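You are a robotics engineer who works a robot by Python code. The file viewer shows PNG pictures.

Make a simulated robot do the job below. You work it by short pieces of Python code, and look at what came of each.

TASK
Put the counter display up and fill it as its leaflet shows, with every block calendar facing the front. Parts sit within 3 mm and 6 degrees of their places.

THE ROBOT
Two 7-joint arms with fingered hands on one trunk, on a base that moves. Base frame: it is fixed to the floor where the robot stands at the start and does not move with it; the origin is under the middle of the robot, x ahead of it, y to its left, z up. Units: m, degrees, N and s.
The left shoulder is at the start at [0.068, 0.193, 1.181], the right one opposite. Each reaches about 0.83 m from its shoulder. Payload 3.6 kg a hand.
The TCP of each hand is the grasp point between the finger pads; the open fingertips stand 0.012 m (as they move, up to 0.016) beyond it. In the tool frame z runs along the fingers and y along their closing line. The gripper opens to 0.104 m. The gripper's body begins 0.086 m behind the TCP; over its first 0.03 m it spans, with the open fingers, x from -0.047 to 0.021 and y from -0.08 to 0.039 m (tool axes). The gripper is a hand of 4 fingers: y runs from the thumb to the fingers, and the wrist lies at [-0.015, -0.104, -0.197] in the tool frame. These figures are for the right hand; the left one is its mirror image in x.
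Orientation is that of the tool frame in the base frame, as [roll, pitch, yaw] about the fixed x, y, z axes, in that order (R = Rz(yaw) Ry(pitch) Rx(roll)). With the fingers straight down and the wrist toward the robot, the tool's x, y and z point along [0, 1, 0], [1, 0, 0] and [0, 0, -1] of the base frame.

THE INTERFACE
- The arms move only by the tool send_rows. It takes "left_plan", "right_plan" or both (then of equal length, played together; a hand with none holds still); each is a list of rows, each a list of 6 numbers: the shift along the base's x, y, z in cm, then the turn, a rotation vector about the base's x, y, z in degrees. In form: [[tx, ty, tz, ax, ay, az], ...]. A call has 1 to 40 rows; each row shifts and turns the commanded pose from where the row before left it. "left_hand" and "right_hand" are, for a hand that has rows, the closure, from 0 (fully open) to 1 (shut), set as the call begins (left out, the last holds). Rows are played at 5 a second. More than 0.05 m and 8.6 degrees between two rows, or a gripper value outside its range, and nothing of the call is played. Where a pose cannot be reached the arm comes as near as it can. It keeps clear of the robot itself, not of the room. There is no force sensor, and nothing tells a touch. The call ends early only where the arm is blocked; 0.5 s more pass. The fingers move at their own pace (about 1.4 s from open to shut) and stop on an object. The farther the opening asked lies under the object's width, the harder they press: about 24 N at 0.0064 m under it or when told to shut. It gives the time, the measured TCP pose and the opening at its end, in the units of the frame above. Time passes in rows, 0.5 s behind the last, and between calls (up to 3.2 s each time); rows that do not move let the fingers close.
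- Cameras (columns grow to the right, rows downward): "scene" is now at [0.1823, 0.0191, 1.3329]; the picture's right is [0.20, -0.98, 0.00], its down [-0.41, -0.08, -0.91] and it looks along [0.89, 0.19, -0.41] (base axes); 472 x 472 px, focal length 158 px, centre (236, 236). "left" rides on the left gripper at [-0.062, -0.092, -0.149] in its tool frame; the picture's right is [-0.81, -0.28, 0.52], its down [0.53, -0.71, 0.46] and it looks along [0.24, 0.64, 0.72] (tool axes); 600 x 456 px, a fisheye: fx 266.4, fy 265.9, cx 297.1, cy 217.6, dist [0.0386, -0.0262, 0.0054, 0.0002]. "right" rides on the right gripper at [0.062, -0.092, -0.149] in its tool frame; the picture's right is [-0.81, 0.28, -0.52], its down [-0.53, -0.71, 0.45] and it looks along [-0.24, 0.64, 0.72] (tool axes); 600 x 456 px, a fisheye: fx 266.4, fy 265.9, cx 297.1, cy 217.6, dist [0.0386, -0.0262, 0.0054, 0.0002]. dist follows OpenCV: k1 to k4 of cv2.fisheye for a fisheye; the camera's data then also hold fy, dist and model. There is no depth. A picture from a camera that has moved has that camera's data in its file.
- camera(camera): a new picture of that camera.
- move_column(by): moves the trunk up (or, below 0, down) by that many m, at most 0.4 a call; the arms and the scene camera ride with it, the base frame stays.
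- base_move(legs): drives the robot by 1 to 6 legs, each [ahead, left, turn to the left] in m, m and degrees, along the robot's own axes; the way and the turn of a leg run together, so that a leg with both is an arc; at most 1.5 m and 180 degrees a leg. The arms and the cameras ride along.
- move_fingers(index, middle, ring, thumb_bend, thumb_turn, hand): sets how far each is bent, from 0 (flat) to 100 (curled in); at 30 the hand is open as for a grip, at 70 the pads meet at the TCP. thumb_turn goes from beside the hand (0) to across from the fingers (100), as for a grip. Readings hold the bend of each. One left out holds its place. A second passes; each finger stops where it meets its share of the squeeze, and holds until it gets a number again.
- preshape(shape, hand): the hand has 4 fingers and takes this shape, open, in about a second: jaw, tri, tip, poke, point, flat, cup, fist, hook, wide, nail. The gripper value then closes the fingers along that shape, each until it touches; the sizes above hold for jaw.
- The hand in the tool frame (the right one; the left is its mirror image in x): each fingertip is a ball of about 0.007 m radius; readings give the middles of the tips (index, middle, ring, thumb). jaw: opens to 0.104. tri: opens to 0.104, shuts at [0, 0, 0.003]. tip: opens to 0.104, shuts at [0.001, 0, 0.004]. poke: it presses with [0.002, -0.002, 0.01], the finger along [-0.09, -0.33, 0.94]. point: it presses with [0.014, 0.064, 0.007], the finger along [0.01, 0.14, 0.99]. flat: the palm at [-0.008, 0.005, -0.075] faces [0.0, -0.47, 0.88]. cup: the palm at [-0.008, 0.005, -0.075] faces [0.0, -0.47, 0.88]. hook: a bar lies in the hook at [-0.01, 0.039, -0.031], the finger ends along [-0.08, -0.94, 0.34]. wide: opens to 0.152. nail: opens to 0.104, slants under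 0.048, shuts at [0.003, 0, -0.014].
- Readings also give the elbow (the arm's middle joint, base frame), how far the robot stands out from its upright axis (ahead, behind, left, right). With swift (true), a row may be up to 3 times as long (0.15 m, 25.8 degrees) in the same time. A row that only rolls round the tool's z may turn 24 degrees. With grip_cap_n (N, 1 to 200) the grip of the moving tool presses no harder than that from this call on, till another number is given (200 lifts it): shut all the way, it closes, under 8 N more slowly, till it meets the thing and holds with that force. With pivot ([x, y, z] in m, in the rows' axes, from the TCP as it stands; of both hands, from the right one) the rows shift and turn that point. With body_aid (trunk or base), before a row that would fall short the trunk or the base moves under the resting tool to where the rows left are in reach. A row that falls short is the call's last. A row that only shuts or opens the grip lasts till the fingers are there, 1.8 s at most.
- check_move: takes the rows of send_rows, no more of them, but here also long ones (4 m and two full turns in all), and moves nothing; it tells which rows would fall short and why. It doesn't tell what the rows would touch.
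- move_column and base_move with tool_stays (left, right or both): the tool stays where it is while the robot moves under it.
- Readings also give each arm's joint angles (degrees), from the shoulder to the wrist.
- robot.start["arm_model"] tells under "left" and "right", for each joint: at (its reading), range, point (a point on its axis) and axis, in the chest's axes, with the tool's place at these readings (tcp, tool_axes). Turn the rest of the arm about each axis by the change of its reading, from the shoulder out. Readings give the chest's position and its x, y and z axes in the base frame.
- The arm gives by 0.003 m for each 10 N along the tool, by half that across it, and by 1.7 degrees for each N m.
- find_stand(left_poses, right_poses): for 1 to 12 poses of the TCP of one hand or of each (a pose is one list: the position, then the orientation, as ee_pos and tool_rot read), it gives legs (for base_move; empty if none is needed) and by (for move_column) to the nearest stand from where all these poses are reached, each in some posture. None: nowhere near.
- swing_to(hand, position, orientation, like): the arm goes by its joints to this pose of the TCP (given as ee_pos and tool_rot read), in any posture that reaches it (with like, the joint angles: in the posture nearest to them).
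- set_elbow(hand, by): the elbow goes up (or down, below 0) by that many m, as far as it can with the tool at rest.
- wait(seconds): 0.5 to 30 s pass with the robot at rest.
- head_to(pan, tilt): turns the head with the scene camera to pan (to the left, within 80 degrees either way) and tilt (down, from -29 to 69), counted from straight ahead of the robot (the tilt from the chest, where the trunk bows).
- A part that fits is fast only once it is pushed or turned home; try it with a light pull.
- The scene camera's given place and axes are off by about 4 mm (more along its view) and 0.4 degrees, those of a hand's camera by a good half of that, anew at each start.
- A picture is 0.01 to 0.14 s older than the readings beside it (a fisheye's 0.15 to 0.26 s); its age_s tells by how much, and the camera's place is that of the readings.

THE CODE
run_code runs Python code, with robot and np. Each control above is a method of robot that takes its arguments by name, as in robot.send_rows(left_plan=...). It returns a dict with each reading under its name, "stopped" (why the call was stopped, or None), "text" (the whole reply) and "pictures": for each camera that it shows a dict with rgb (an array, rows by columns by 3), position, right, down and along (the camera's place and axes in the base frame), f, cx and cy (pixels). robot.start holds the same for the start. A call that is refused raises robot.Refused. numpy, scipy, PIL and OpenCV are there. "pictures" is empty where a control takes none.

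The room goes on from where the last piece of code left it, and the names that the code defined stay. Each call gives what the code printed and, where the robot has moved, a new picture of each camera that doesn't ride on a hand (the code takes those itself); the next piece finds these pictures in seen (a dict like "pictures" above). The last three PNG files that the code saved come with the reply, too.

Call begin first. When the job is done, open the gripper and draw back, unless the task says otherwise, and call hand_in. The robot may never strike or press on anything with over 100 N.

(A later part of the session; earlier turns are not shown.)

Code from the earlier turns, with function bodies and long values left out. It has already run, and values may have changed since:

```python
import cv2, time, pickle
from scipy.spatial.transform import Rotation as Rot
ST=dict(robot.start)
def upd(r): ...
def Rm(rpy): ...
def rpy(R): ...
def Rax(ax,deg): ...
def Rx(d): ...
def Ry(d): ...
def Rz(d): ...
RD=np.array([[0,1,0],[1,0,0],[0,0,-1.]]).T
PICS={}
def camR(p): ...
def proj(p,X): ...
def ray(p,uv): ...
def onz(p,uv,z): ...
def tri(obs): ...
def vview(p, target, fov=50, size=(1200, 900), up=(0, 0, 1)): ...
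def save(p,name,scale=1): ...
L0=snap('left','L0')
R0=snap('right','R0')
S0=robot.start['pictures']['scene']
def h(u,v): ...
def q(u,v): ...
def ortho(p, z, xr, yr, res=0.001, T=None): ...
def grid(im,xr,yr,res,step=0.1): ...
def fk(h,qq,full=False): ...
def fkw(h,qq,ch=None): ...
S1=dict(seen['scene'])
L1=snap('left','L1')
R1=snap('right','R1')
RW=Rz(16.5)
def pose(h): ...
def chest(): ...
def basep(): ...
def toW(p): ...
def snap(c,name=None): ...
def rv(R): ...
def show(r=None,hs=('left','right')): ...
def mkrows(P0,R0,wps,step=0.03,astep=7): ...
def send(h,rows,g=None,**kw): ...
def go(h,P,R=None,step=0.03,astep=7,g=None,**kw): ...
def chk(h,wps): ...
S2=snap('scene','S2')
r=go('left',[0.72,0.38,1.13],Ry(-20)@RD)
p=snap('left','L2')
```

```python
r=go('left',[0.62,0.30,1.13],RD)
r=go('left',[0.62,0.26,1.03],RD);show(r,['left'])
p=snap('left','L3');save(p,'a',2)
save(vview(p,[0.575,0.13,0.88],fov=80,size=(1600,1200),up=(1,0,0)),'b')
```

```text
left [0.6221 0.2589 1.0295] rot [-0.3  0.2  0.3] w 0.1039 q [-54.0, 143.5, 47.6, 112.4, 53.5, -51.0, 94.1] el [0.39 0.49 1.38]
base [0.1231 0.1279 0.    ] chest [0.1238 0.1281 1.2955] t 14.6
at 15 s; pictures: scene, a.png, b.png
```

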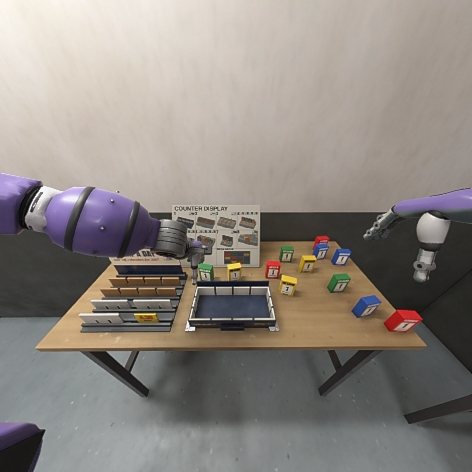

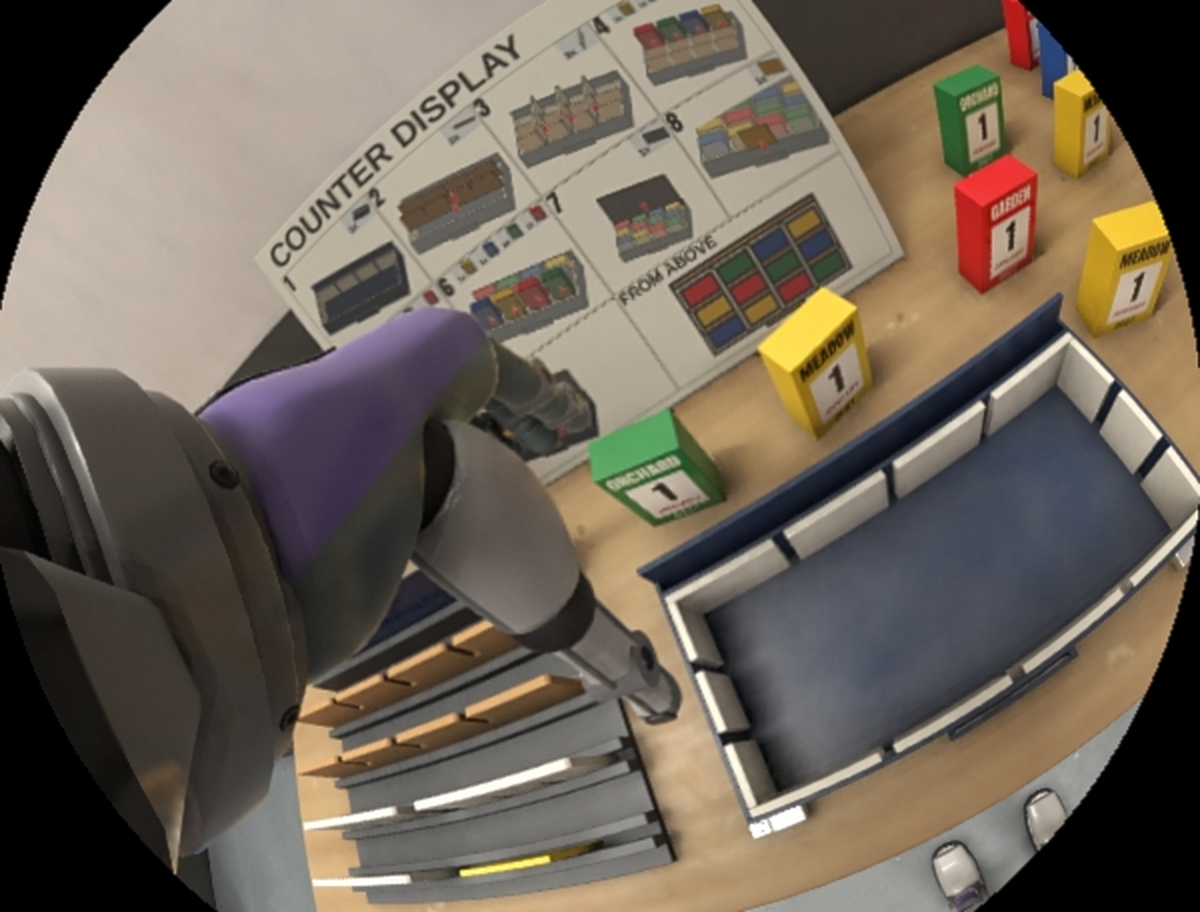

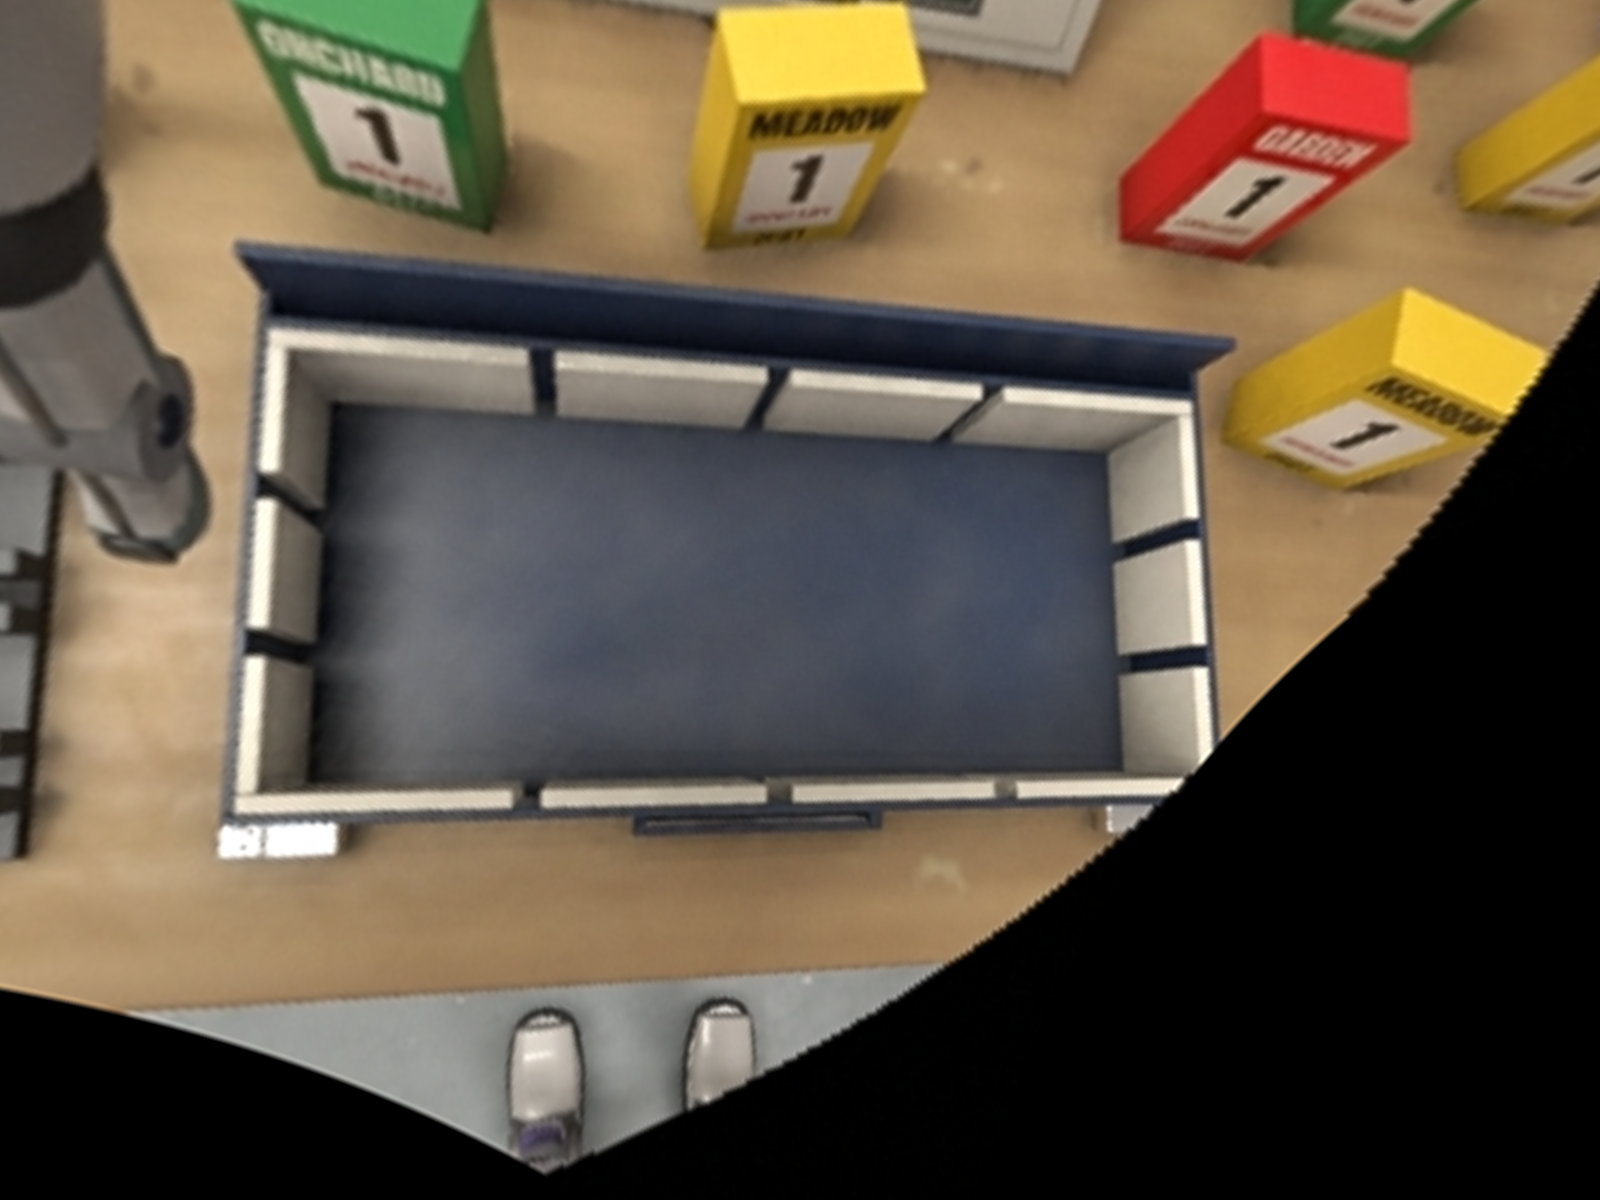

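```python
views=[([0.60,0.16,1.03],Rz(-20)@RD),([0.52,0.12,1.02],Rz(-40)@RD),([0.50,0.24,1.02],Rz(-10)@Ry(10)@RD),([0.48,0.36,1.04],Rz(0)@RD),([0.50,0.50,1.05],Rz(-15)@RD)]
for i,(P,R) in enumerate(views):
    t=chk('left',[(P,R)])
    if not t.startswith('every'): print(i,t);continue
    r=go('left',P,R);show(r,['left']);upd(robot.wait(seconds=0.5))
    p=snap('left',f'L{4+i}')
save(np.vstack([np.hstack([PICS['L4']['rgb'],PICS['L5']['rgb']]),np.hstack([PICS['L6']['rgb'],PICS['L7']['rgb']])]),'a',1.5)
save(PICS['L8'],'b',2)
```

```text
0 left hand would fall short: row 3 (row 3: joint 1, 2 at its end (1 is at the shoulder); short by 0.005 m and 1.0 degrees; another posture of the arm reaches the last pose; with body_aid the robot looks for a place from which the rows are in reach)
left fingertips at the last pose, as now bent (base frame): [[0.587, 0.314, 1.028], [0.589, 0.331, 1.027], [0.591, 0.348, 1.031], [0.471, 0.328, 1.029]]
1 left hand would fall short: row 6 (row 6: joint 1, 2 at its end (1 is at the shoulder); short by 0.011 m and 2.0 degrees; another posture of the arm reaches the last pose; with body_aid the robot looks for a place from which the rows are in reach)
left fingertips at the last pose, as now bent (base frame): [[0.515, 0.234, 1.018], [0.523, 0.249, 1.017], [0.531, 0.264, 1.021], [0.411, 0.287, 1.019]]
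left [0.4984 0.2399 1.0211] rot [ 0.8  9.9 -9.9] w 0.1039 q [-50.6, 140.0, 46.1, 131.4, 56.8, -54.2, 92.4] el [0.38 0.51 1.39]
base [0.1231 0.1279 0.    ] chest [0.1237 0.1292 1.2962] t 16.0
left [0.4811 0.3595 1.039 ] rot [-0.1 -0.1 -0.4] w 0.1039 q [-37.1, 108.8, 32.3, 143.7, 41.4, -60.1, 85.5] el [0.25 0.61 1.34]
base [0.123  0.1279 0.    ] chest [0.1256 0.1281 1.2933] t 17.9
left [0.5002 0.4997 1.0527] rot [ -0.4  -0.3 -14.9] w 0.1039 q [-26.2, 76.0, 37.7, 122.0, 74.2, -57.3, 9.7] el [0.13 0.63 1.23]
base [0.1231 0.1279 0.    ] chest [0.1241 0.1281 1.2963] t 19.8
Traceback (most recent call last):
  File "code9", line 8, in <module>
    save(np.vstack([np.hstack([PICS['L4']['rgb'],PICS['L5']['rgb']]),np.hstack([PICS['L6']['rgb'],PICS['L7']['rgb']])]),'a',1.5)
                               ~~~~^^^^^^
KeyError: 'L4'
at 20 s; pictures: scene
```

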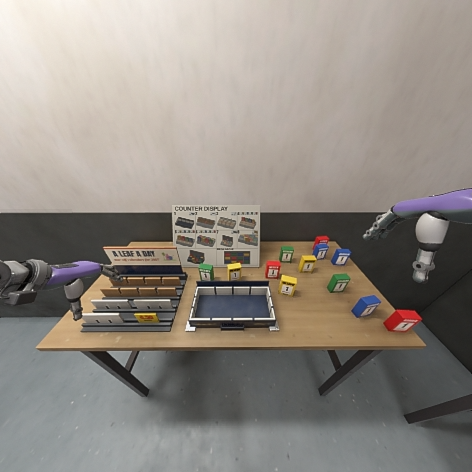

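```python
save(PICS['L6'],'a',2);save(PICS['L7'],'b',2);save(PICS['L8'],'c',2)
```

```text
at 20 s; pictures: a.png, b.png, c.png
```

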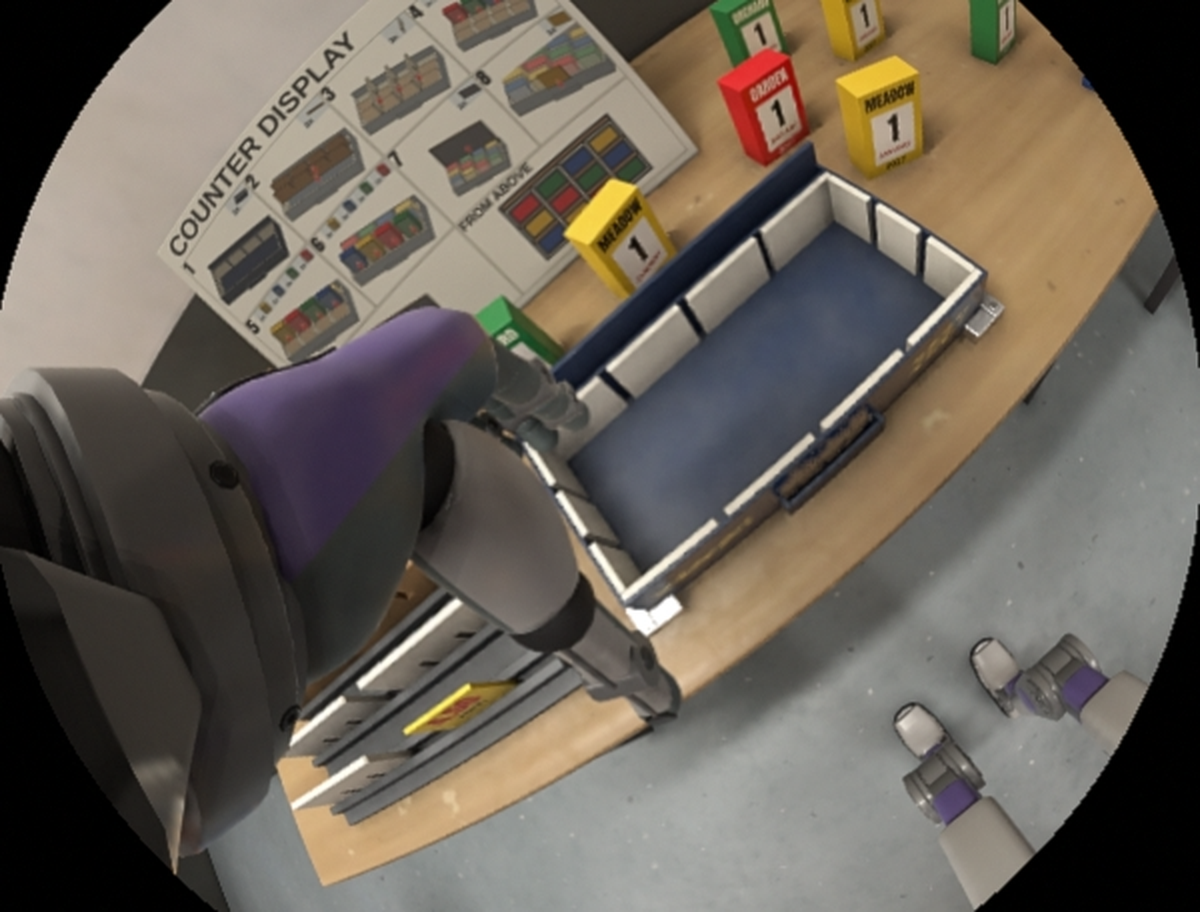

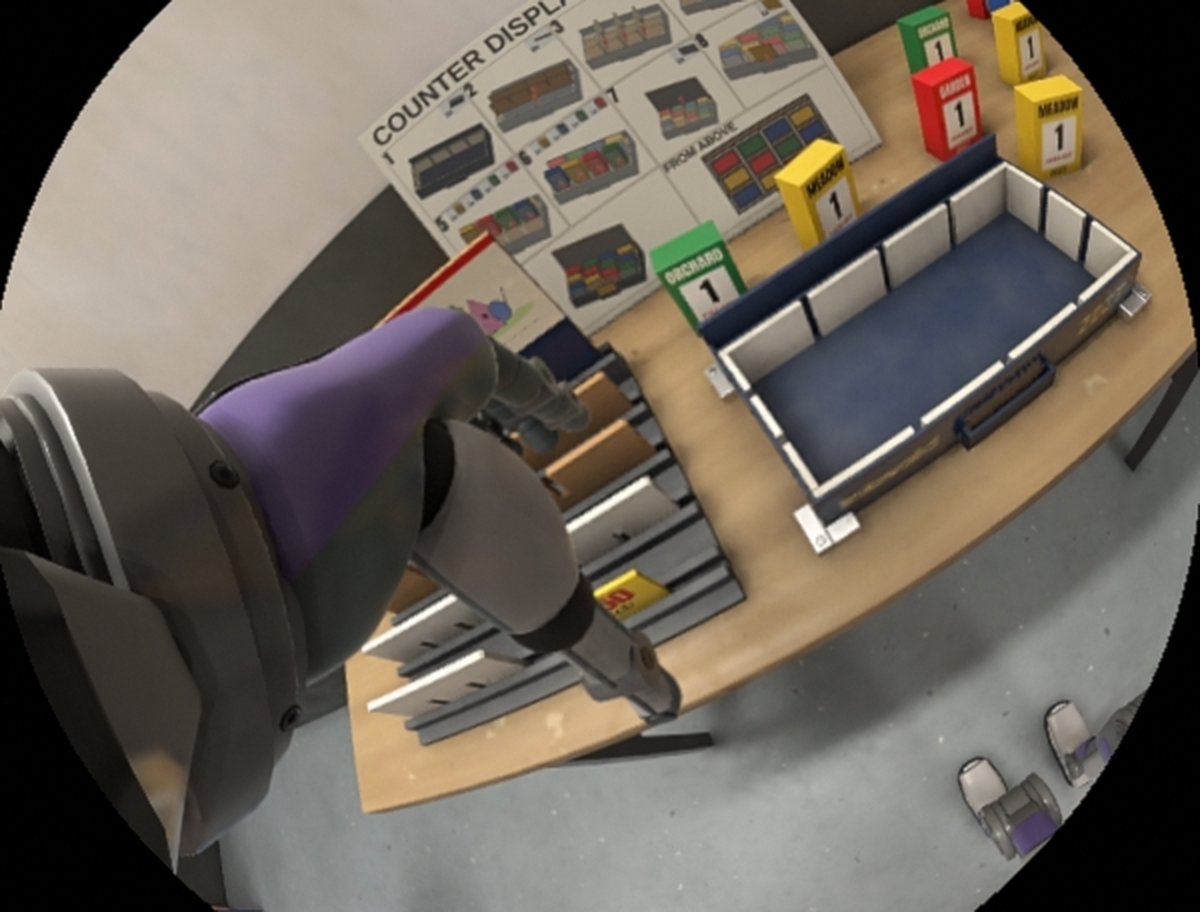

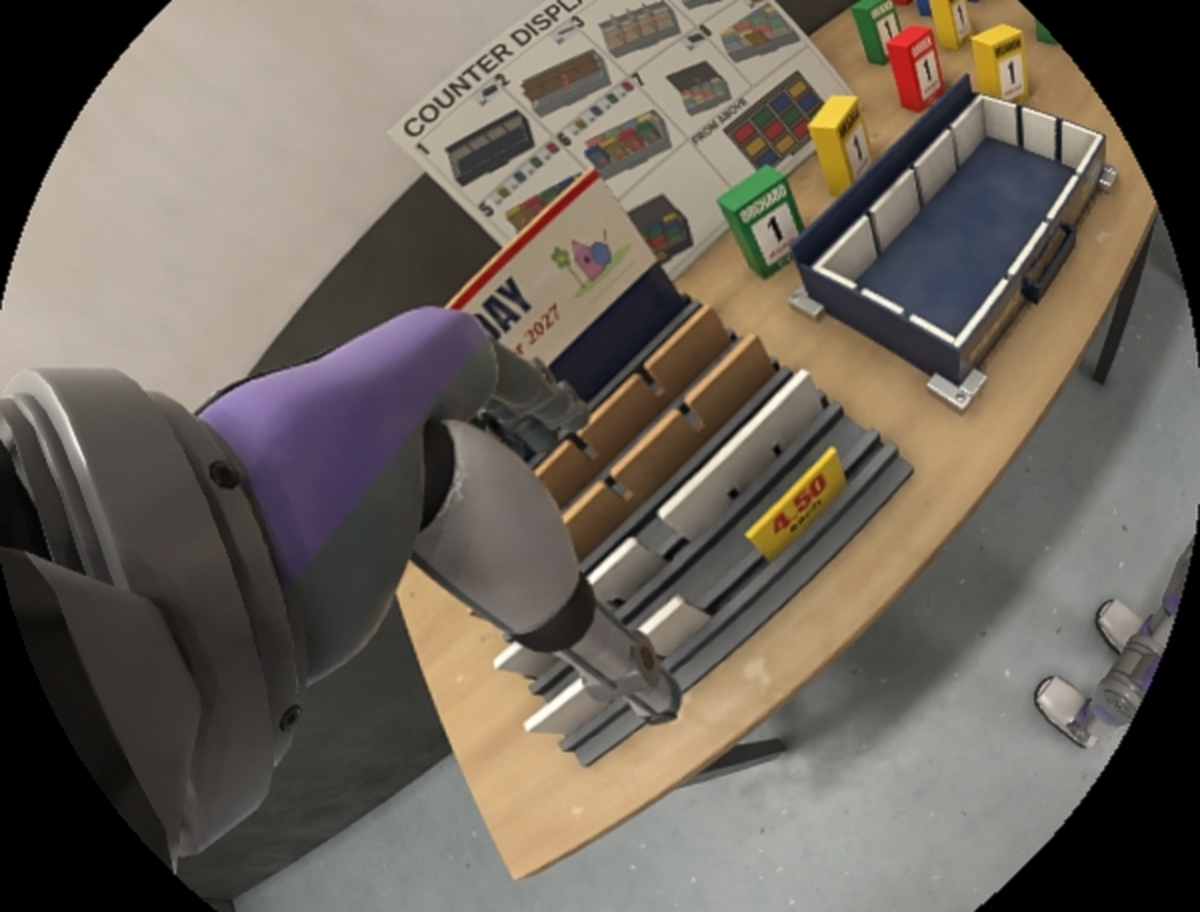

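```python
def tour(h,views,names):
    for nm,(P,R) in zip(names,views):
        t=chk(h,[(P,R)])
        if not t.startswith('every'): print(nm,t[:200]);continue
        r=go(h,P,R);show(r,[h]);upd(robot.wait(seconds=0.5))
        p=snap(h,nm)
def mosaic(names,fn,sc=1.3):
    ims=[PICS[n]['rgb'] for n in names if n in PICS]
    if len(ims)%2: ims.append(ims[0]*0)
    save(np.vstack([np.hstack(ims[i:i+2]) for i in range(0,len(ims),2)]),fn,sc)
tour('left',[([0.50,0.66,1.05],RD),([0.58,0.72,1.09],Rz(-25)@RD),([0.52,0.62,1.06],Rz(30)@RD),([0.45,0.55,1.08],Ry(-20)@RD)],['L9','L10','L11','L12'])
tour('right',[([0.56,-0.30,1.10],RD),([0.62,-0.15,1.08],Rz(-25)@RD),([0.60,0.0,1.03],RD),([0.56,0.04,1.02],Rz(35)@RD),([0.62,0.12,1.03],Rz(50)@RD),([0.54,0.16,1.05],Rz(20)@Ry(-15)@RD)],['R2','R3','R4','R5','R6','R7'])
mosaic(['L9','L10','L11','L12'],'a');mosaic(['R2','R3','R4','R5','R6','R7'],'b')
```

```text
left [0.5013 0.6621 1.0493] rot [-0.2  0.2  0.1] w 0.1039 q [-24.3, 71.6, 43.7, 97.6, 79.7, -60.7, -5.8] el [0.11 0.62 1.22]
base [0.1231 0.1279 0.    ] chest [0.1238 0.1277 1.2968] t 22.0
left [0.5787 0.7186 1.0884] rot [  0.1  -0.2 -25.5] w 0.1039 q [-44.3, 109.6, 31.9, 47.9, 151.5, -60.3, -69.3] el [0.26 0.61 1.33]
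base [0.1231 0.1279 0.    ] chest [0.1261 0.1284 1.2946] t 23.8
left [0.5196 0.6206 1.0614] rot [ 0.  -0.1 30.4] w 0.1039 q [-9.4, 73.4, 27.4, 112.4, 51.3, -73.9, 46.1] el [0.14 0.62 1.21]
base [0.1231 0.1279 0.    ] chest [0.1226 0.1277 1.298 ] t 26.4
left [0.4493 0.5499 1.0806] rot [ -0.  -19.8  -0.2] w 0.1039 q [-27.6, 42.2, 54.5, 134.1, 63.4, -58.8, 2.2] el [0.02 0.55 1.12]
base [0.1231 0.1279 0.    ] chest [0.1221 0.1276 1.298 ] t 28.4
right [ 0.5602 -0.2998  1.0992] rot [ 0.1 -0.1  0.1] w 0.1039 q [52.0, 89.4, -39.1, 107.6, -103.1, 55.9, -158.1] el [ 0.17 -0.38  1.29]
base [0.1231 0.1279 0.    ] chest [0.1224 0.128  1.298 ] t 31.0
right [ 0.6202 -0.1501  1.0809] rot [ -0.1   0.2 -24.7] w 0.1039 q [65.3, 54.0, -45.5, 112.4, -139.9, 95.4, -115.7] el [ 0.31 -0.3   1.19]
base [0.1231 0.128  0.    ] chest [0.1227 0.1281 1.298 ] t 33.1
right [0.5999 0.001  1.03  ] rot [-0.2 -0.1 -0.3] w 0.1039 q [64.3, 41.4, -56.7, 117.3, -145.6, 89.5, -120.7] el [ 0.35 -0.25  1.15]
base [0.1231 0.128  0.    ] chest [0.1227 0.128  1.298 ] t 35.2
right [0.5609 0.0392 1.0201] rot [ 0.1 -0.4 35.3] w 0.1039 q [63.6, 46.7, -58.0, 120.5, -129.4, 70.9, -150.9] el [ 0.33 -0.27  1.16]
base [0.1231 0.1279 0.    ] chest [0.1235 0.1297 1.2963] t 37.3
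right [0.6185 0.1204 1.031 ] rot [-0.3  0.2 50.1] w 0.1039 q [73.3, 29.7, -62.0, 98.6, -120.0, 68.8, -170.3] el [ 0.4  -0.2   1.17]
base [0.1231 0.1279 0.    ] chest [0.1232 0.1294 1.2963] t 39.1
right [0.5382 0.1587 1.0493] rot [  2.7 -14.7  19.9] w 0.1039 q [65.1, 27.0, -69.9, 128.6, -164.2, 88.5, -117.5] el [ 0.38 -0.18  1.12]
base [0.1231 0.1279 0.    ] chest [0.1233 0.1296 1.2967] t 41.2
at 42 s; pictures: scene, a.png, b.png
```

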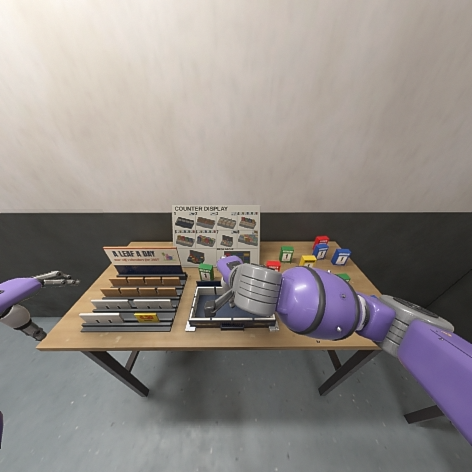

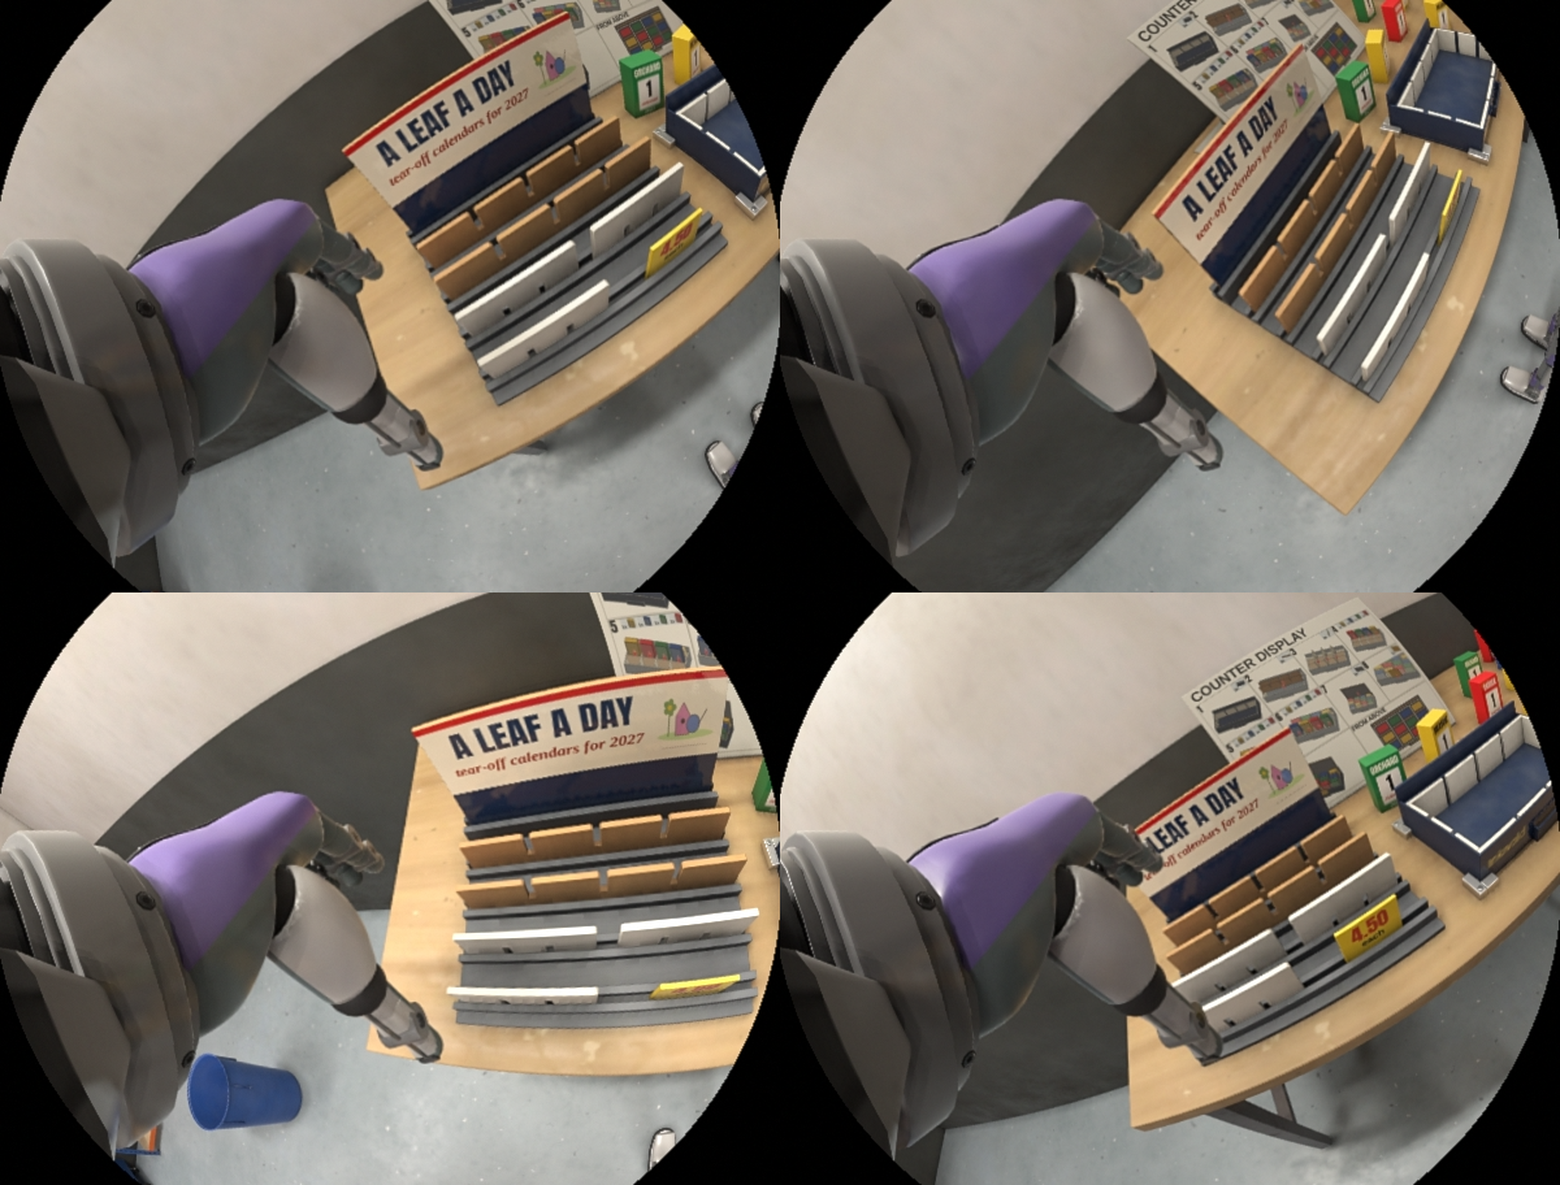

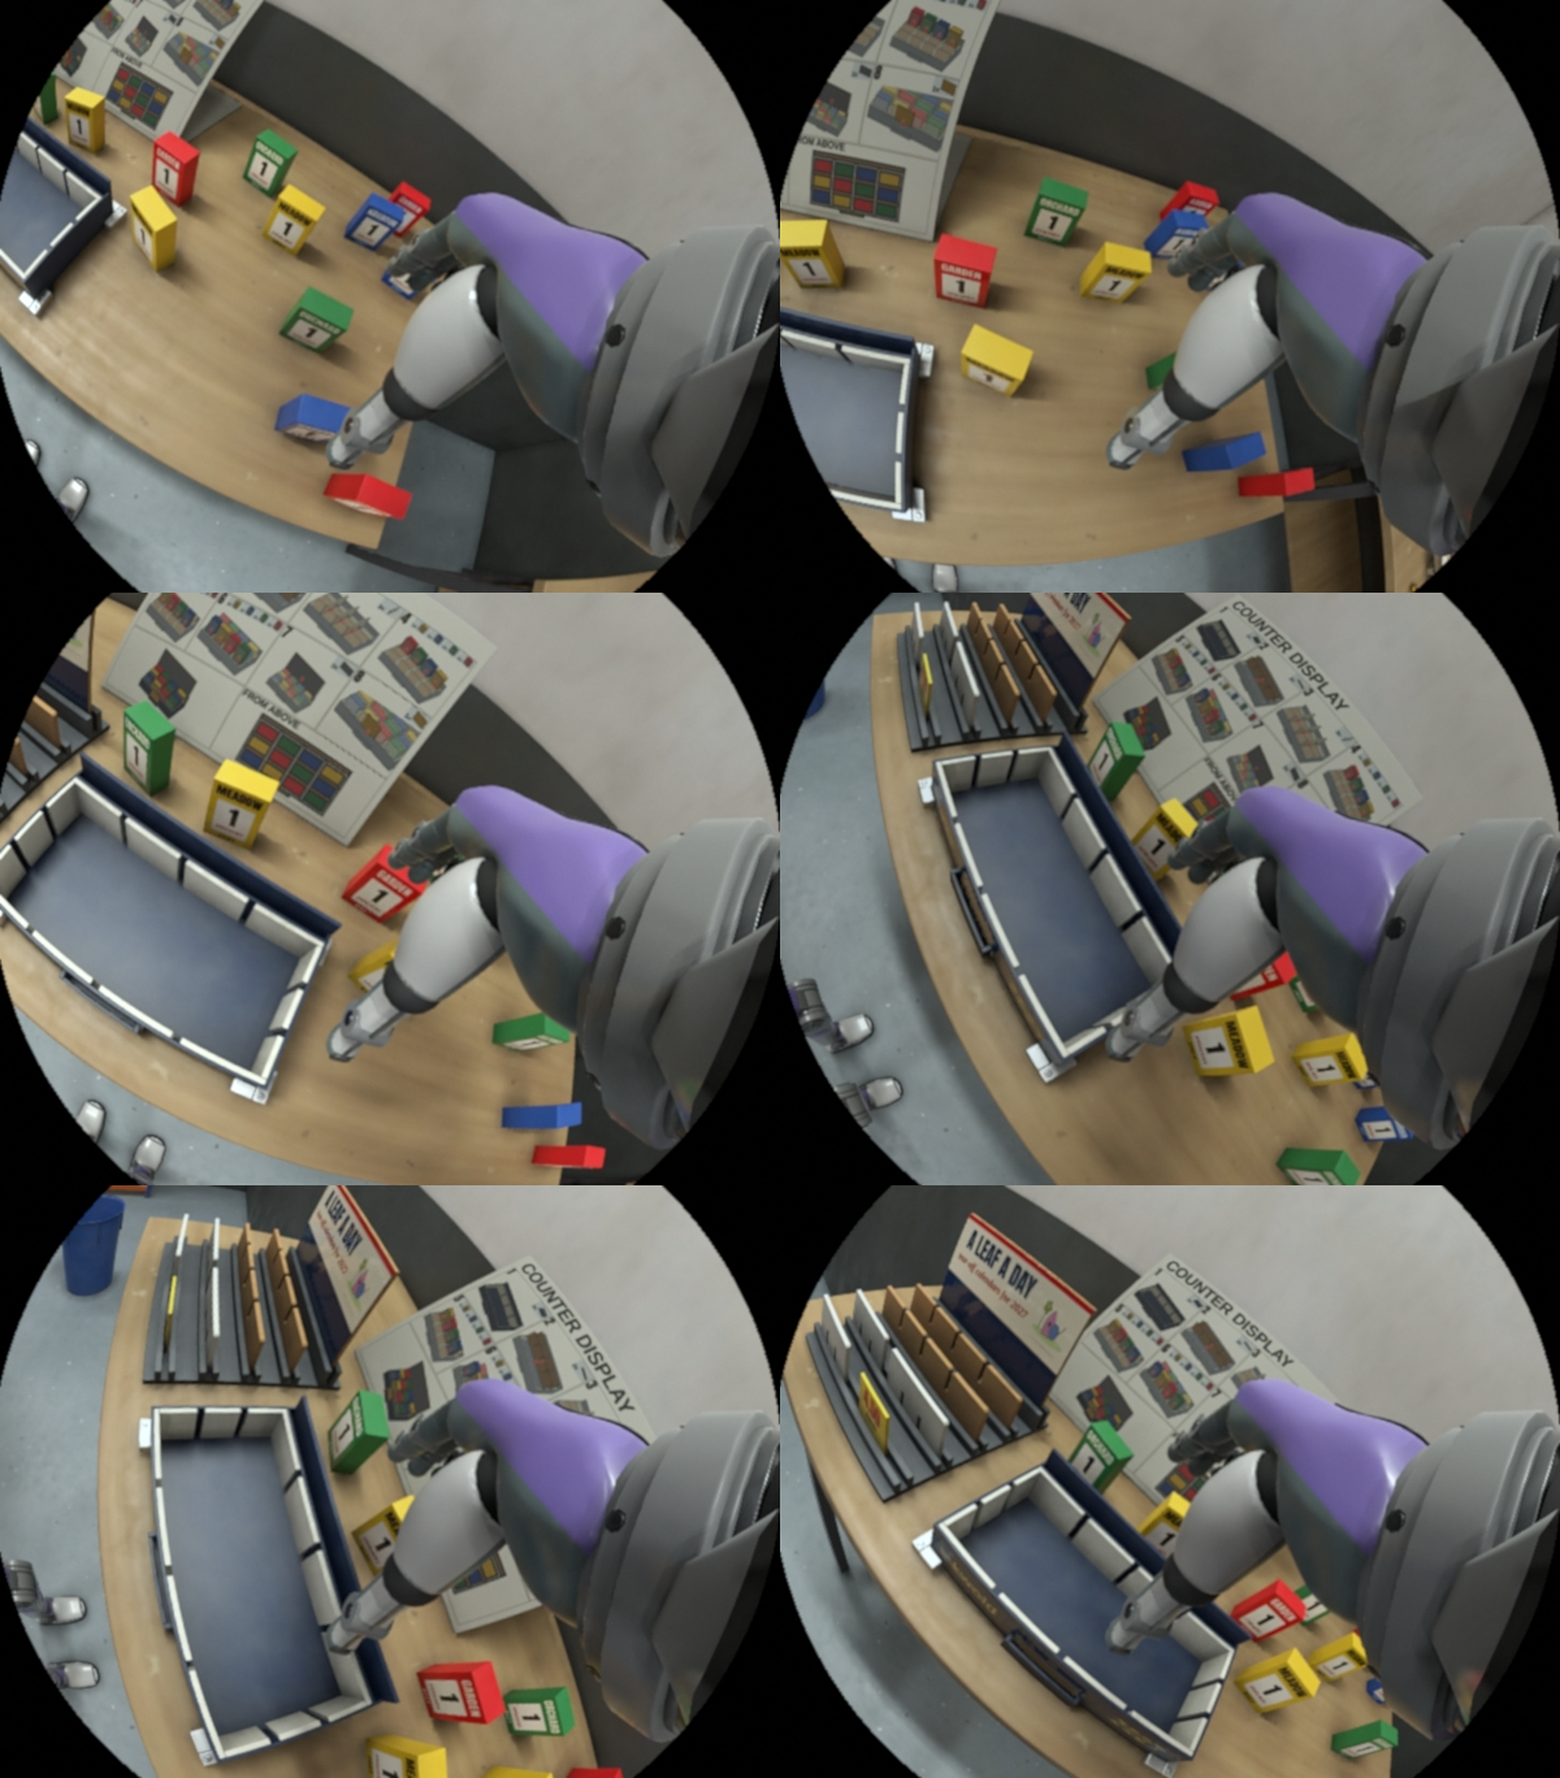

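```python
xr=(0.47,0.68);yr=(-0.04,0.31);res=0.0005
ims=[grid(ortho(PICS[n],0.905,xr,yr,res),xr,yr,res,0.02) for n in ['L3','L6','L7','R4','R5','R6']]
save(np.vstack([np.hstack(ims[i:i+2]) for i in (0,2,4)]),'a')
```

```text
at 42 s; pictures: a.png
```

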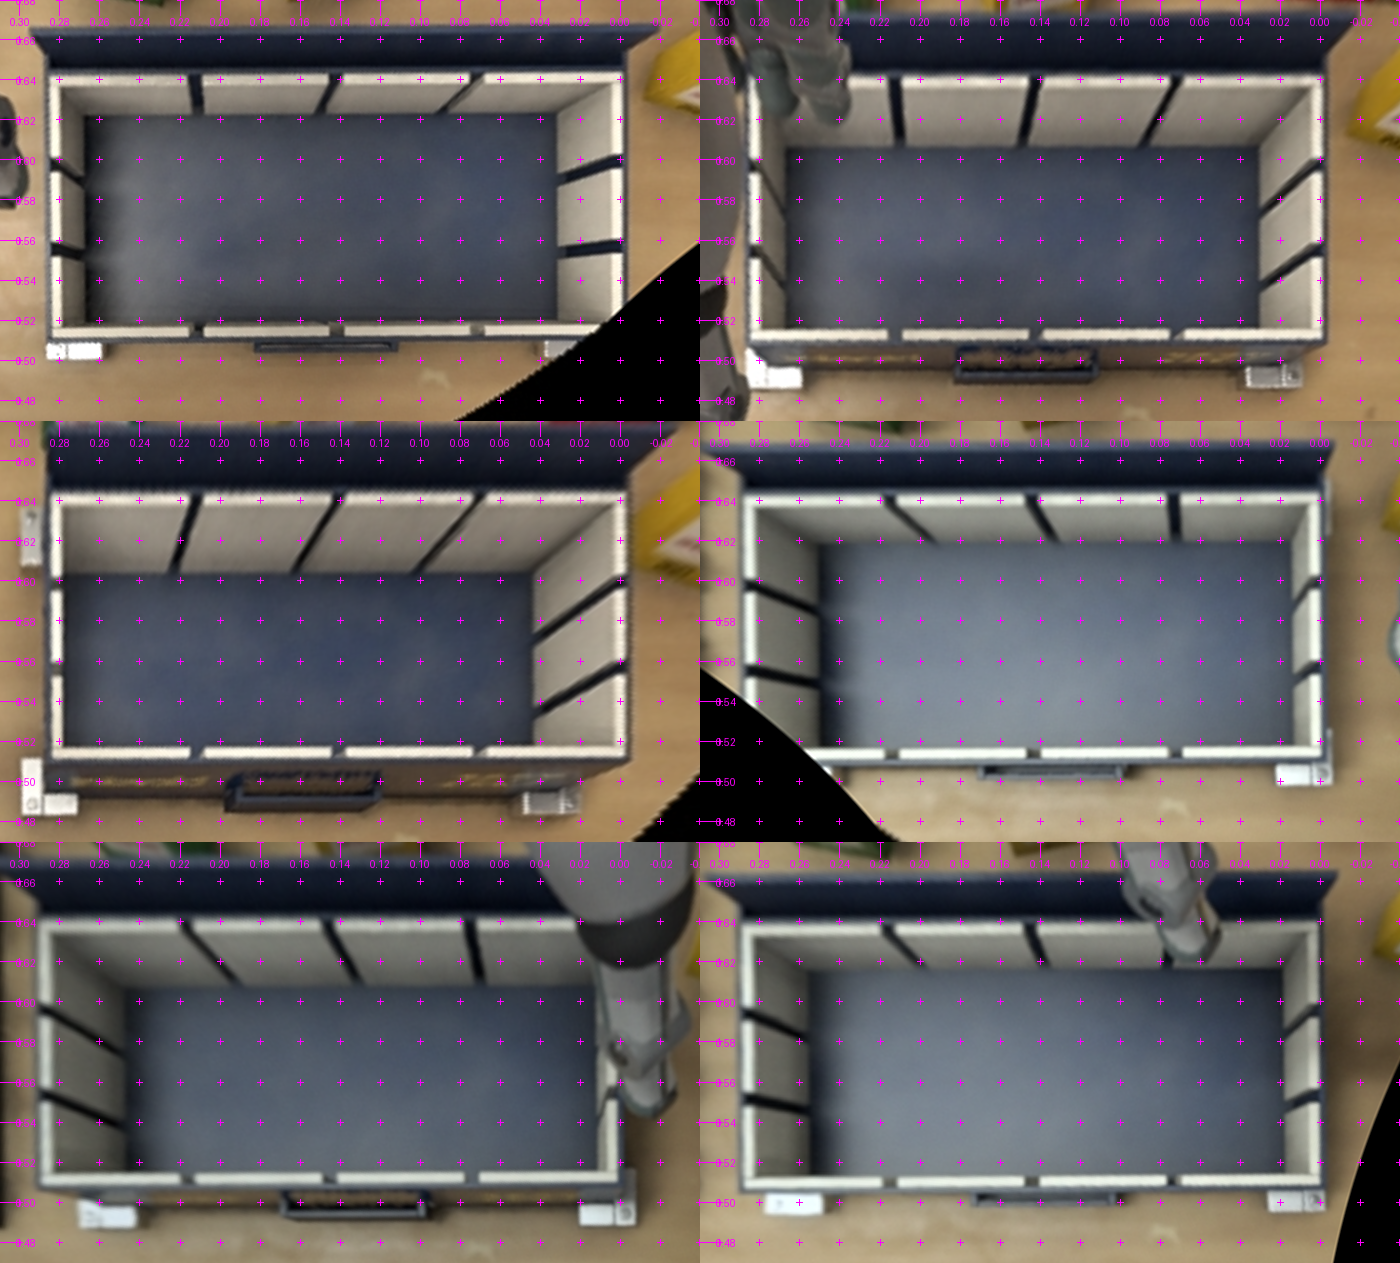

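```python
poly=np.array([(0,360),(130,360),(200,395),(330,335),(420,295),(490,315),(585,375),(600,430),(570,460),(595,580),(665,630),(695,720),(640,735),(510,650),(420,590),(400,630),(315,705),(305,795),(200,875),(170,912),(0,912)])/2
MASK={}
for c in['left','right']:
    m=np.zeros((456,600),np.uint8);pl=poly.copy()
    if c=='right':pl[:,0]=594-pl[:,0]
    cv2.fillPoly(m,[pl.astype(np.int32)],255);m=cv2.dilate(m,np.ones((13,13)))
    u,v=np.meshgrid(np.arange(600),np.arange(456));m[np.hypot(u-297.1,v-217.6)>290]=255
    m[:2]=255;m[-2:]=255;m[:,:2]=255;m[:,-2:]=255
    MASK[c]=255-m
def planeimg(p,O,U,V,res,nu,nv,mask=False):
    u,v=np.meshgrid(np.arange(nu),np.arange(nv))
    P=O+res*(u[...,None]*U+v[...,None]*V)
    uv=proj(p,P.reshape(-1,3)).reshape(nv,nu,2).astype(np.float32)
    im=cv2.remap(p['rgb'],uv[...,0],uv[...,1],cv2.INTER_CUBIC)
    if not mask: return im
    m=cv2.remap(MASK[p['cam']],uv[...,0],uv[...,1],cv2.INTER_NEAREST)
    J=np.stack([np.gradient(uv,axis=1),np.gradient(uv,axis=0)],-1)
    s=np.linalg.svd(J[::8,::8],compute_uv=False)[...,1]
    s=cv2.resize(s,(nv and nu,nv))
    return im,m,s
A=PICS
print('leaf TR',tri([(A['L2'],h(961,84)),(A['R0'],h(546,58)),(A['L0'],h(545,41))]))
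print('leaf BR',tri([(A['L2'],h(1143,411)),(A['L3'],h(904,255)),(A['L6'],h(698,151))]))
print('leaf TL',tri([(A['L3'],h(254,260)),(A['L6'],h(157,254)),(A['L7'],h(358,140))]))
def m13(u,v,i):return ((u+.5)/1.3-.5-600*(i%2),(v+.5)/1.3-.5-456*(i//2))
print('hdr TR',tri([(A['L2'],h(741,625)),(A['L7'],h(492,234)),(A['L8'],h(597,171))]))
print('hdr TL',tri([(A['L2'],h(350,783)),(A['L9'],m13(343,151,0)),(A['L10'],m13(1154,210,1)),(A['L11'],m13(412,729,2))]))
```

```text
leaf TR (array([0.9362, 0.0183, 1.1261]), [[-0.2, 0.1], [-0.5, 0.8], [-0.4, -0.8]])
leaf BR (array([0.7915, 0.0153, 0.8647]), [[-0.6, 0.8], [1.1, 0.3], [-0.5, -0.8]])
leaf TL (array([0.9345, 0.4321, 1.1242]), [[0.6, 0.1], [-0.5, 0.2], [0.1, -0.1]])
hdr TR (array([0.721 , 0.3615, 1.0426]), [[1.8, 0.4], [-0.3, -0.1], [-0.9, 0.1]])
hdr TL (array([0.7159, 0.6419, 1.0489]), [[-0.8, 1.0], [0.2, -1.7], [-1.6, 2.0], [2.4, -0.0]])
at 42 s; pictures: none, as the robot has not moved
```

```python
def unit(v): v=np.array(v,float);return v/np.linalg.norm(v)
planes={
 'leaf':(np.array([0.935,0.435,1.125]),np.array([0,-1.,0]),unit([0.7915-0.9355,0,0.8647-1.1255]),0.0007,600,430),
 'hdr':(np.array([0.719,0.645,1.046]),np.array([0,-1.,0]),np.array([0,0,-1.]),0.0007,410,170),
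 'table':(np.array([0.98,0.76,0.85]),np.array([0,-1.,0]),np.array([-1.,0,0]),0.001,1250,530),
}
names=[n for n in PICS if n[0] in 'LR' and n not in('L0','R0','L1','R1')]
print(names)
def matchplane(pl,names,hw=14,sr=12,thr=0.85,nf=120,smin=0.3):
    O,U,V,res,nu,nv=pl
    data={}
    for n in names:
        im,m,s=planeimg(PICS[n],O,U,V,res,nu,nv,True)
        g=cv2.GaussianBlur(cv2.cvtColor(im,cv2.COLOR_RGB2GRAY).astype(np.float32),(0,0),1.6)
        m=cv2.erode(((m>0)&(s>smin)).astype(np.uint8),np.ones((2*hw+5,2*hw+5)),borderValue=0)
        data[n]=(g,m,s)
    best=np.argmax(np.array([data[n][2]*data[n][1] for n in names]),0)
    tracks=[]
    for i,n in enumerate(names):
        g,m,s=data[n];mm=((best==i)&(m>0)).astype(np.uint8)
        if mm.sum()<100: continue
        f=cv2.goodFeaturesToTrack(g,nf,0.03,14,mask=mm,blockSize=15)
        if f is None: continue
        for u,v in f[:,0].astype(int):
            if u<hw+sr or v<hw+sr or u>=nu-hw-sr-1 or v>=nv-hw-sr-1: continue
            T=g[v-hw:v+hw+1,u-hw:u+hw+1];tr=[(n,proj(PICS[n],O+res*(u*U+v*V))[0])]
            for n2 in names:
                if n2==n or not data[n2][1][v,u]:continue
                C=cv2.matchTemplate(data[n2][0][v-hw-sr:v+hw+sr+1,u-hw-sr:u+hw+sr+1],T,cv2.TM_CCOEFF_NORMED)
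                j,k=np.unravel_index(C.argmax(),C.shape)
                if C[j,k]<thr or min(j,k)==0 or max(j,k)==2*sr: continue
                gx=(C[j,k+1]-C[j,k-1])/2;gy=(C[j+1,k]-C[j-1,k])/2
                H=np.array([[C[j,k+1]+C[j,k-1]-2*C[j,k],(C[j+1,k+1]+C[j-1,k-1]-C[j+1,k-1]-C[j-1,k+1])/4],[0,C[j+1,k]+C[j-1,k]-2*C[j,k]]]);H[1,0]=H[0,1]
                ev=np.linalg.eigvalsh(H)
                if ev[1]>-0.004: continue
                d=-np.linalg.solve(H,[gx,gy])
                if np.abs(d).max()>1: continue
                tr.append((n2,proj(PICS[n2],O+res*((u+k-sr+d[0])*U+(v+j-sr+d[1])*V))[0]))
            if len(tr)>=3: tracks.append((O+res*(u*U+v*V),tr))
    return tracks
TR={k:matchplane(planes[k],names) for k in ['leaf','hdr']}
for k in TR: print(k,len(TR[k]),sum(len(t[1]) for t in TR[k]))
from collections import Counter
print(Counter(n for k in TR for t in TR[k] for n,_ in t[1]))
```

```text
['L2', 'L3', 'L6', 'L7', 'L8', 'L9', 'L10', 'L11', 'L12', 'R2', 'R3', 'R4', 'R5', 'R6', 'R7']
leaf 167 940
hdr 40 140
Counter({'L2': 159, 'L7': 135, 'L6': 132, 'L3': 125, 'R4': 117, 'R5': 67, 'L8': 62, 'R7': 57, 'L11': 49, 'R3': 47, 'L9': 45, 'R6': 35, 'L12': 28, 'L10': 21, 'R2': 1})
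at 42 s; pictures: none, as the robot has not moved
```

```python
from scipy.sparse import lil_matrix
def adj(p,x):
    # x: translation (m) and rotvec (rad) in the camera frame
    R=camR(p);q_=dict(p);q_['position']=p['position']+R@x[:3];R2=R@Rot.from_rotvec(x[3:6]).as_matrix()
    q_['right'],q_['down'],q_['along']=R2.T;return q_
for n in PICS:
    R=camR(PICS[n]);U_,_,V_=np.linalg.svd(R);PICS[n]['right'],PICS[n]['down'],PICS[n]['along']=(U_@V_).T
def BA(tracks,names,sp=0.0004,sr=0.08):
    ni=len(names);npt=len(tracks);idx={n:i for i,n in enumerate(names)}
    obs={n:([],[]) for n in names}
    for j,(X,tr) in enumerate(tracks):
        for n,uv in tr: obs[n][0].append(j);obs[n][1].append(uv)
    x0=np.r_[np.zeros(12+6*ni),np.ravel([t[0] for t in tracks])]
    def f(x):
        X=x[12+6*ni:].reshape(-1,3);out=[]
        for n in names:
            if not obs[n][0]:continue
            c=0 if PICS[n]['cam']=='left' else 6
            p=adj(PICS[n],x[c:c+6]+x[12+6*idx[n]:18+6*idx[n]])
            e=((proj(p,X[obs[n][0]])-np.array(obs[n][1]))/0.25).ravel()
            out.append(np.sign(e)*np.sqrt(2*(np.sqrt(1+e**2)-1)))
        out.append(x[:12]/np.tile([.002]*3+[np.radians(.25)]*3,2))
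        out.append(x[12:12+6*ni]/np.tile([sp]*3+[np.radians(sr)]*3,ni))
        return np.concatenate(out)
    m=len(f(x0));S=lil_matrix((m,len(x0)),dtype=int);r=0
    for n in names:
        c=0 if PICS[n]['cam']=='left' else 6
        for j in obs[n][0]:
            S[r:r+2,c:c+6]=1;S[r:r+2,12+6*idx[n]:18+6*idx[n]]=1;S[r:r+2,12+6*ni+3*j:15+6*ni+3*j]=1;r+=2
    for k in range(12+6*ni):S[r+k,k]=1
    from scipy.optimize._numdiff import approx_derivative,group_columns
    gr=group_columns(S);x=x0.copy()
    for it in range(25):
        e=f(x);J=approx_derivative(f,x,method='2-point',abs_step=1e-7,sparsity=(S,gr)).tocsr()
        H=(J.T@J).toarray();dx=-np.linalg.solve(H+1e-3*np.eye(len(x)),J.T@e);x+=dx*(1 if it<15 else .5)
    e=f(x);print('rms',np.sqrt(np.mean(e[:r]**2))*.25)
    sd=np.sqrt(np.diag(np.linalg.inv(H))[:12])
    return x,sd
t0=time.time();tracks=TR['leaf']+TR['hdr']
x,sd=BA(tracks,names);print(time.time()-t0)
sc=np.r_[[1000]*3,[57.3]*3]
print(x[:6]*sc,sd[:6]*sc);print(x[6:12]*sc,sd[6:]*sc)
for i,n in enumerate(names):print(n,np.round(x[12+6*i:18+6*i]*sc,2))
```

```text
rms 0.07237261069458809
2.5475142002105713
[ 1.756   1.2518 -2.719  -0.244  -0.039   0.0184] [0.6312 0.6571 0.7739 0.0728 0.0707 0.0563]
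[ 0.5263  2.4963 -1.3895 -0.0184 -0.0137 -0.0116] [0.6866 0.7672 0.7939 0.0896 0.0738 0.0646]
L2 [ 0.11  0.    0.56 -0.04 -0.04  0.01]
L3 [ 0.04  0.29 -0.44 -0.02  0.07  0.11]
L6 [-0.12 -0.38  0.15  0.07 -0.   -0.05]
L7 [-0.01  0.21 -0.51  0.05  0.   -0.05]
L8 [ 0.11 -0.37 -0.09  0.    0.02 -0.02]
L9 [-0.11 -0.07  0.22  0.   -0.05  0.06]
L10 [-0.32  0.04 -0.   -0.02 -0.07 -0.03]
L11 [ 0.24  0.13  0.23 -0.04  0.04 -0.04]
L12 [ 0.12  0.2  -0.23 -0.03  0.03  0.01]
R2 [-0.01  0.02  0.01 -0.01 -0.   -0.01]
R3 [-0.38 -0.3   0.09  0.03 -0.06  0.07]
R4 [-0.06  0.78 -0.46 -0.06 -0.11 -0.04]
R5 [ 0.02 -0.09  0.16 -0.01  0.03 -0.05]
R6 [ 0.05 -0.13  0.32 -0.01  0.01 -0.03]
R7 [ 0.39 -0.19 -0.18  0.05  0.14  0.05]
at 42 s; pictures: none, as the robot has not moved
```

```python
CAL={'left':x[:6].copy(),'right':x[6:12].copy()}
RAW={n:dict(PICS[n]) for n in PICS}
for i,n in enumerate(names): PICS[n]=adj(RAW[n],CAL[RAW[n]['cam']]+x[12+6*i:18+6*i])
for n in['L0','L1','R0','R1']: PICS[n]=adj(RAW[n],CAL[RAW[n]['cam']])
BAX=x[12+6*len(names):].reshape(-1,3)
def snap(c,name=None):
    r=robot.camera(camera=c); p=toW(r['pictures'][c]); upd(r); p['cam']=c;p['st']=dict(ST)
    U_,_,V_=np.linalg.svd(camR(p));p['right'],p['down'],p['along']=(U_@V_).T
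    if c!='scene': p['tcp']=pose(c)
    RAW[name or c]=p
    if c in CAL: p=adj(p,CAL[c])
    PICS[name or c]=p
    return p
hp=BAX[len(TR['leaf']):];print(np.linalg.lstsq(np.c_[np.ones(len(hp)),hp[:,1]-0.5,hp[:,2]-1.0],hp[:,0],rcond=None)[0])
xr=(0.47,0.68);yr=(-0.04,0.31);res=0.0005
ims=[grid(ortho(PICS[n],0.905,xr,yr,res),xr,yr,res,0.02) for n in ['L3','L6','L7','R4','R5','R6']]
save(np.vstack([np.hstack(ims[i:i+2]) for i in (0,2,4)]),'a')
xr=(0.47,0.75);yr=(0.32,0.68)
ims=[grid(ortho(PICS[n],0.908,xr,yr,res),xr,yr,res,0.02) for n in ['L9','L10','L11','R6']]
save(np.vstack([np.hstack(ims[i:i+2]) for i in (0,2)]),'b')
save(vview(PICS['L8'],[0.58,0.42,0.88],fov=60,size=(1400,1000)),'c')
```

```text
[ 0.7125 -0.0074  0.0005]
at 42 s; pictures: a.png, b.png, c.png
```

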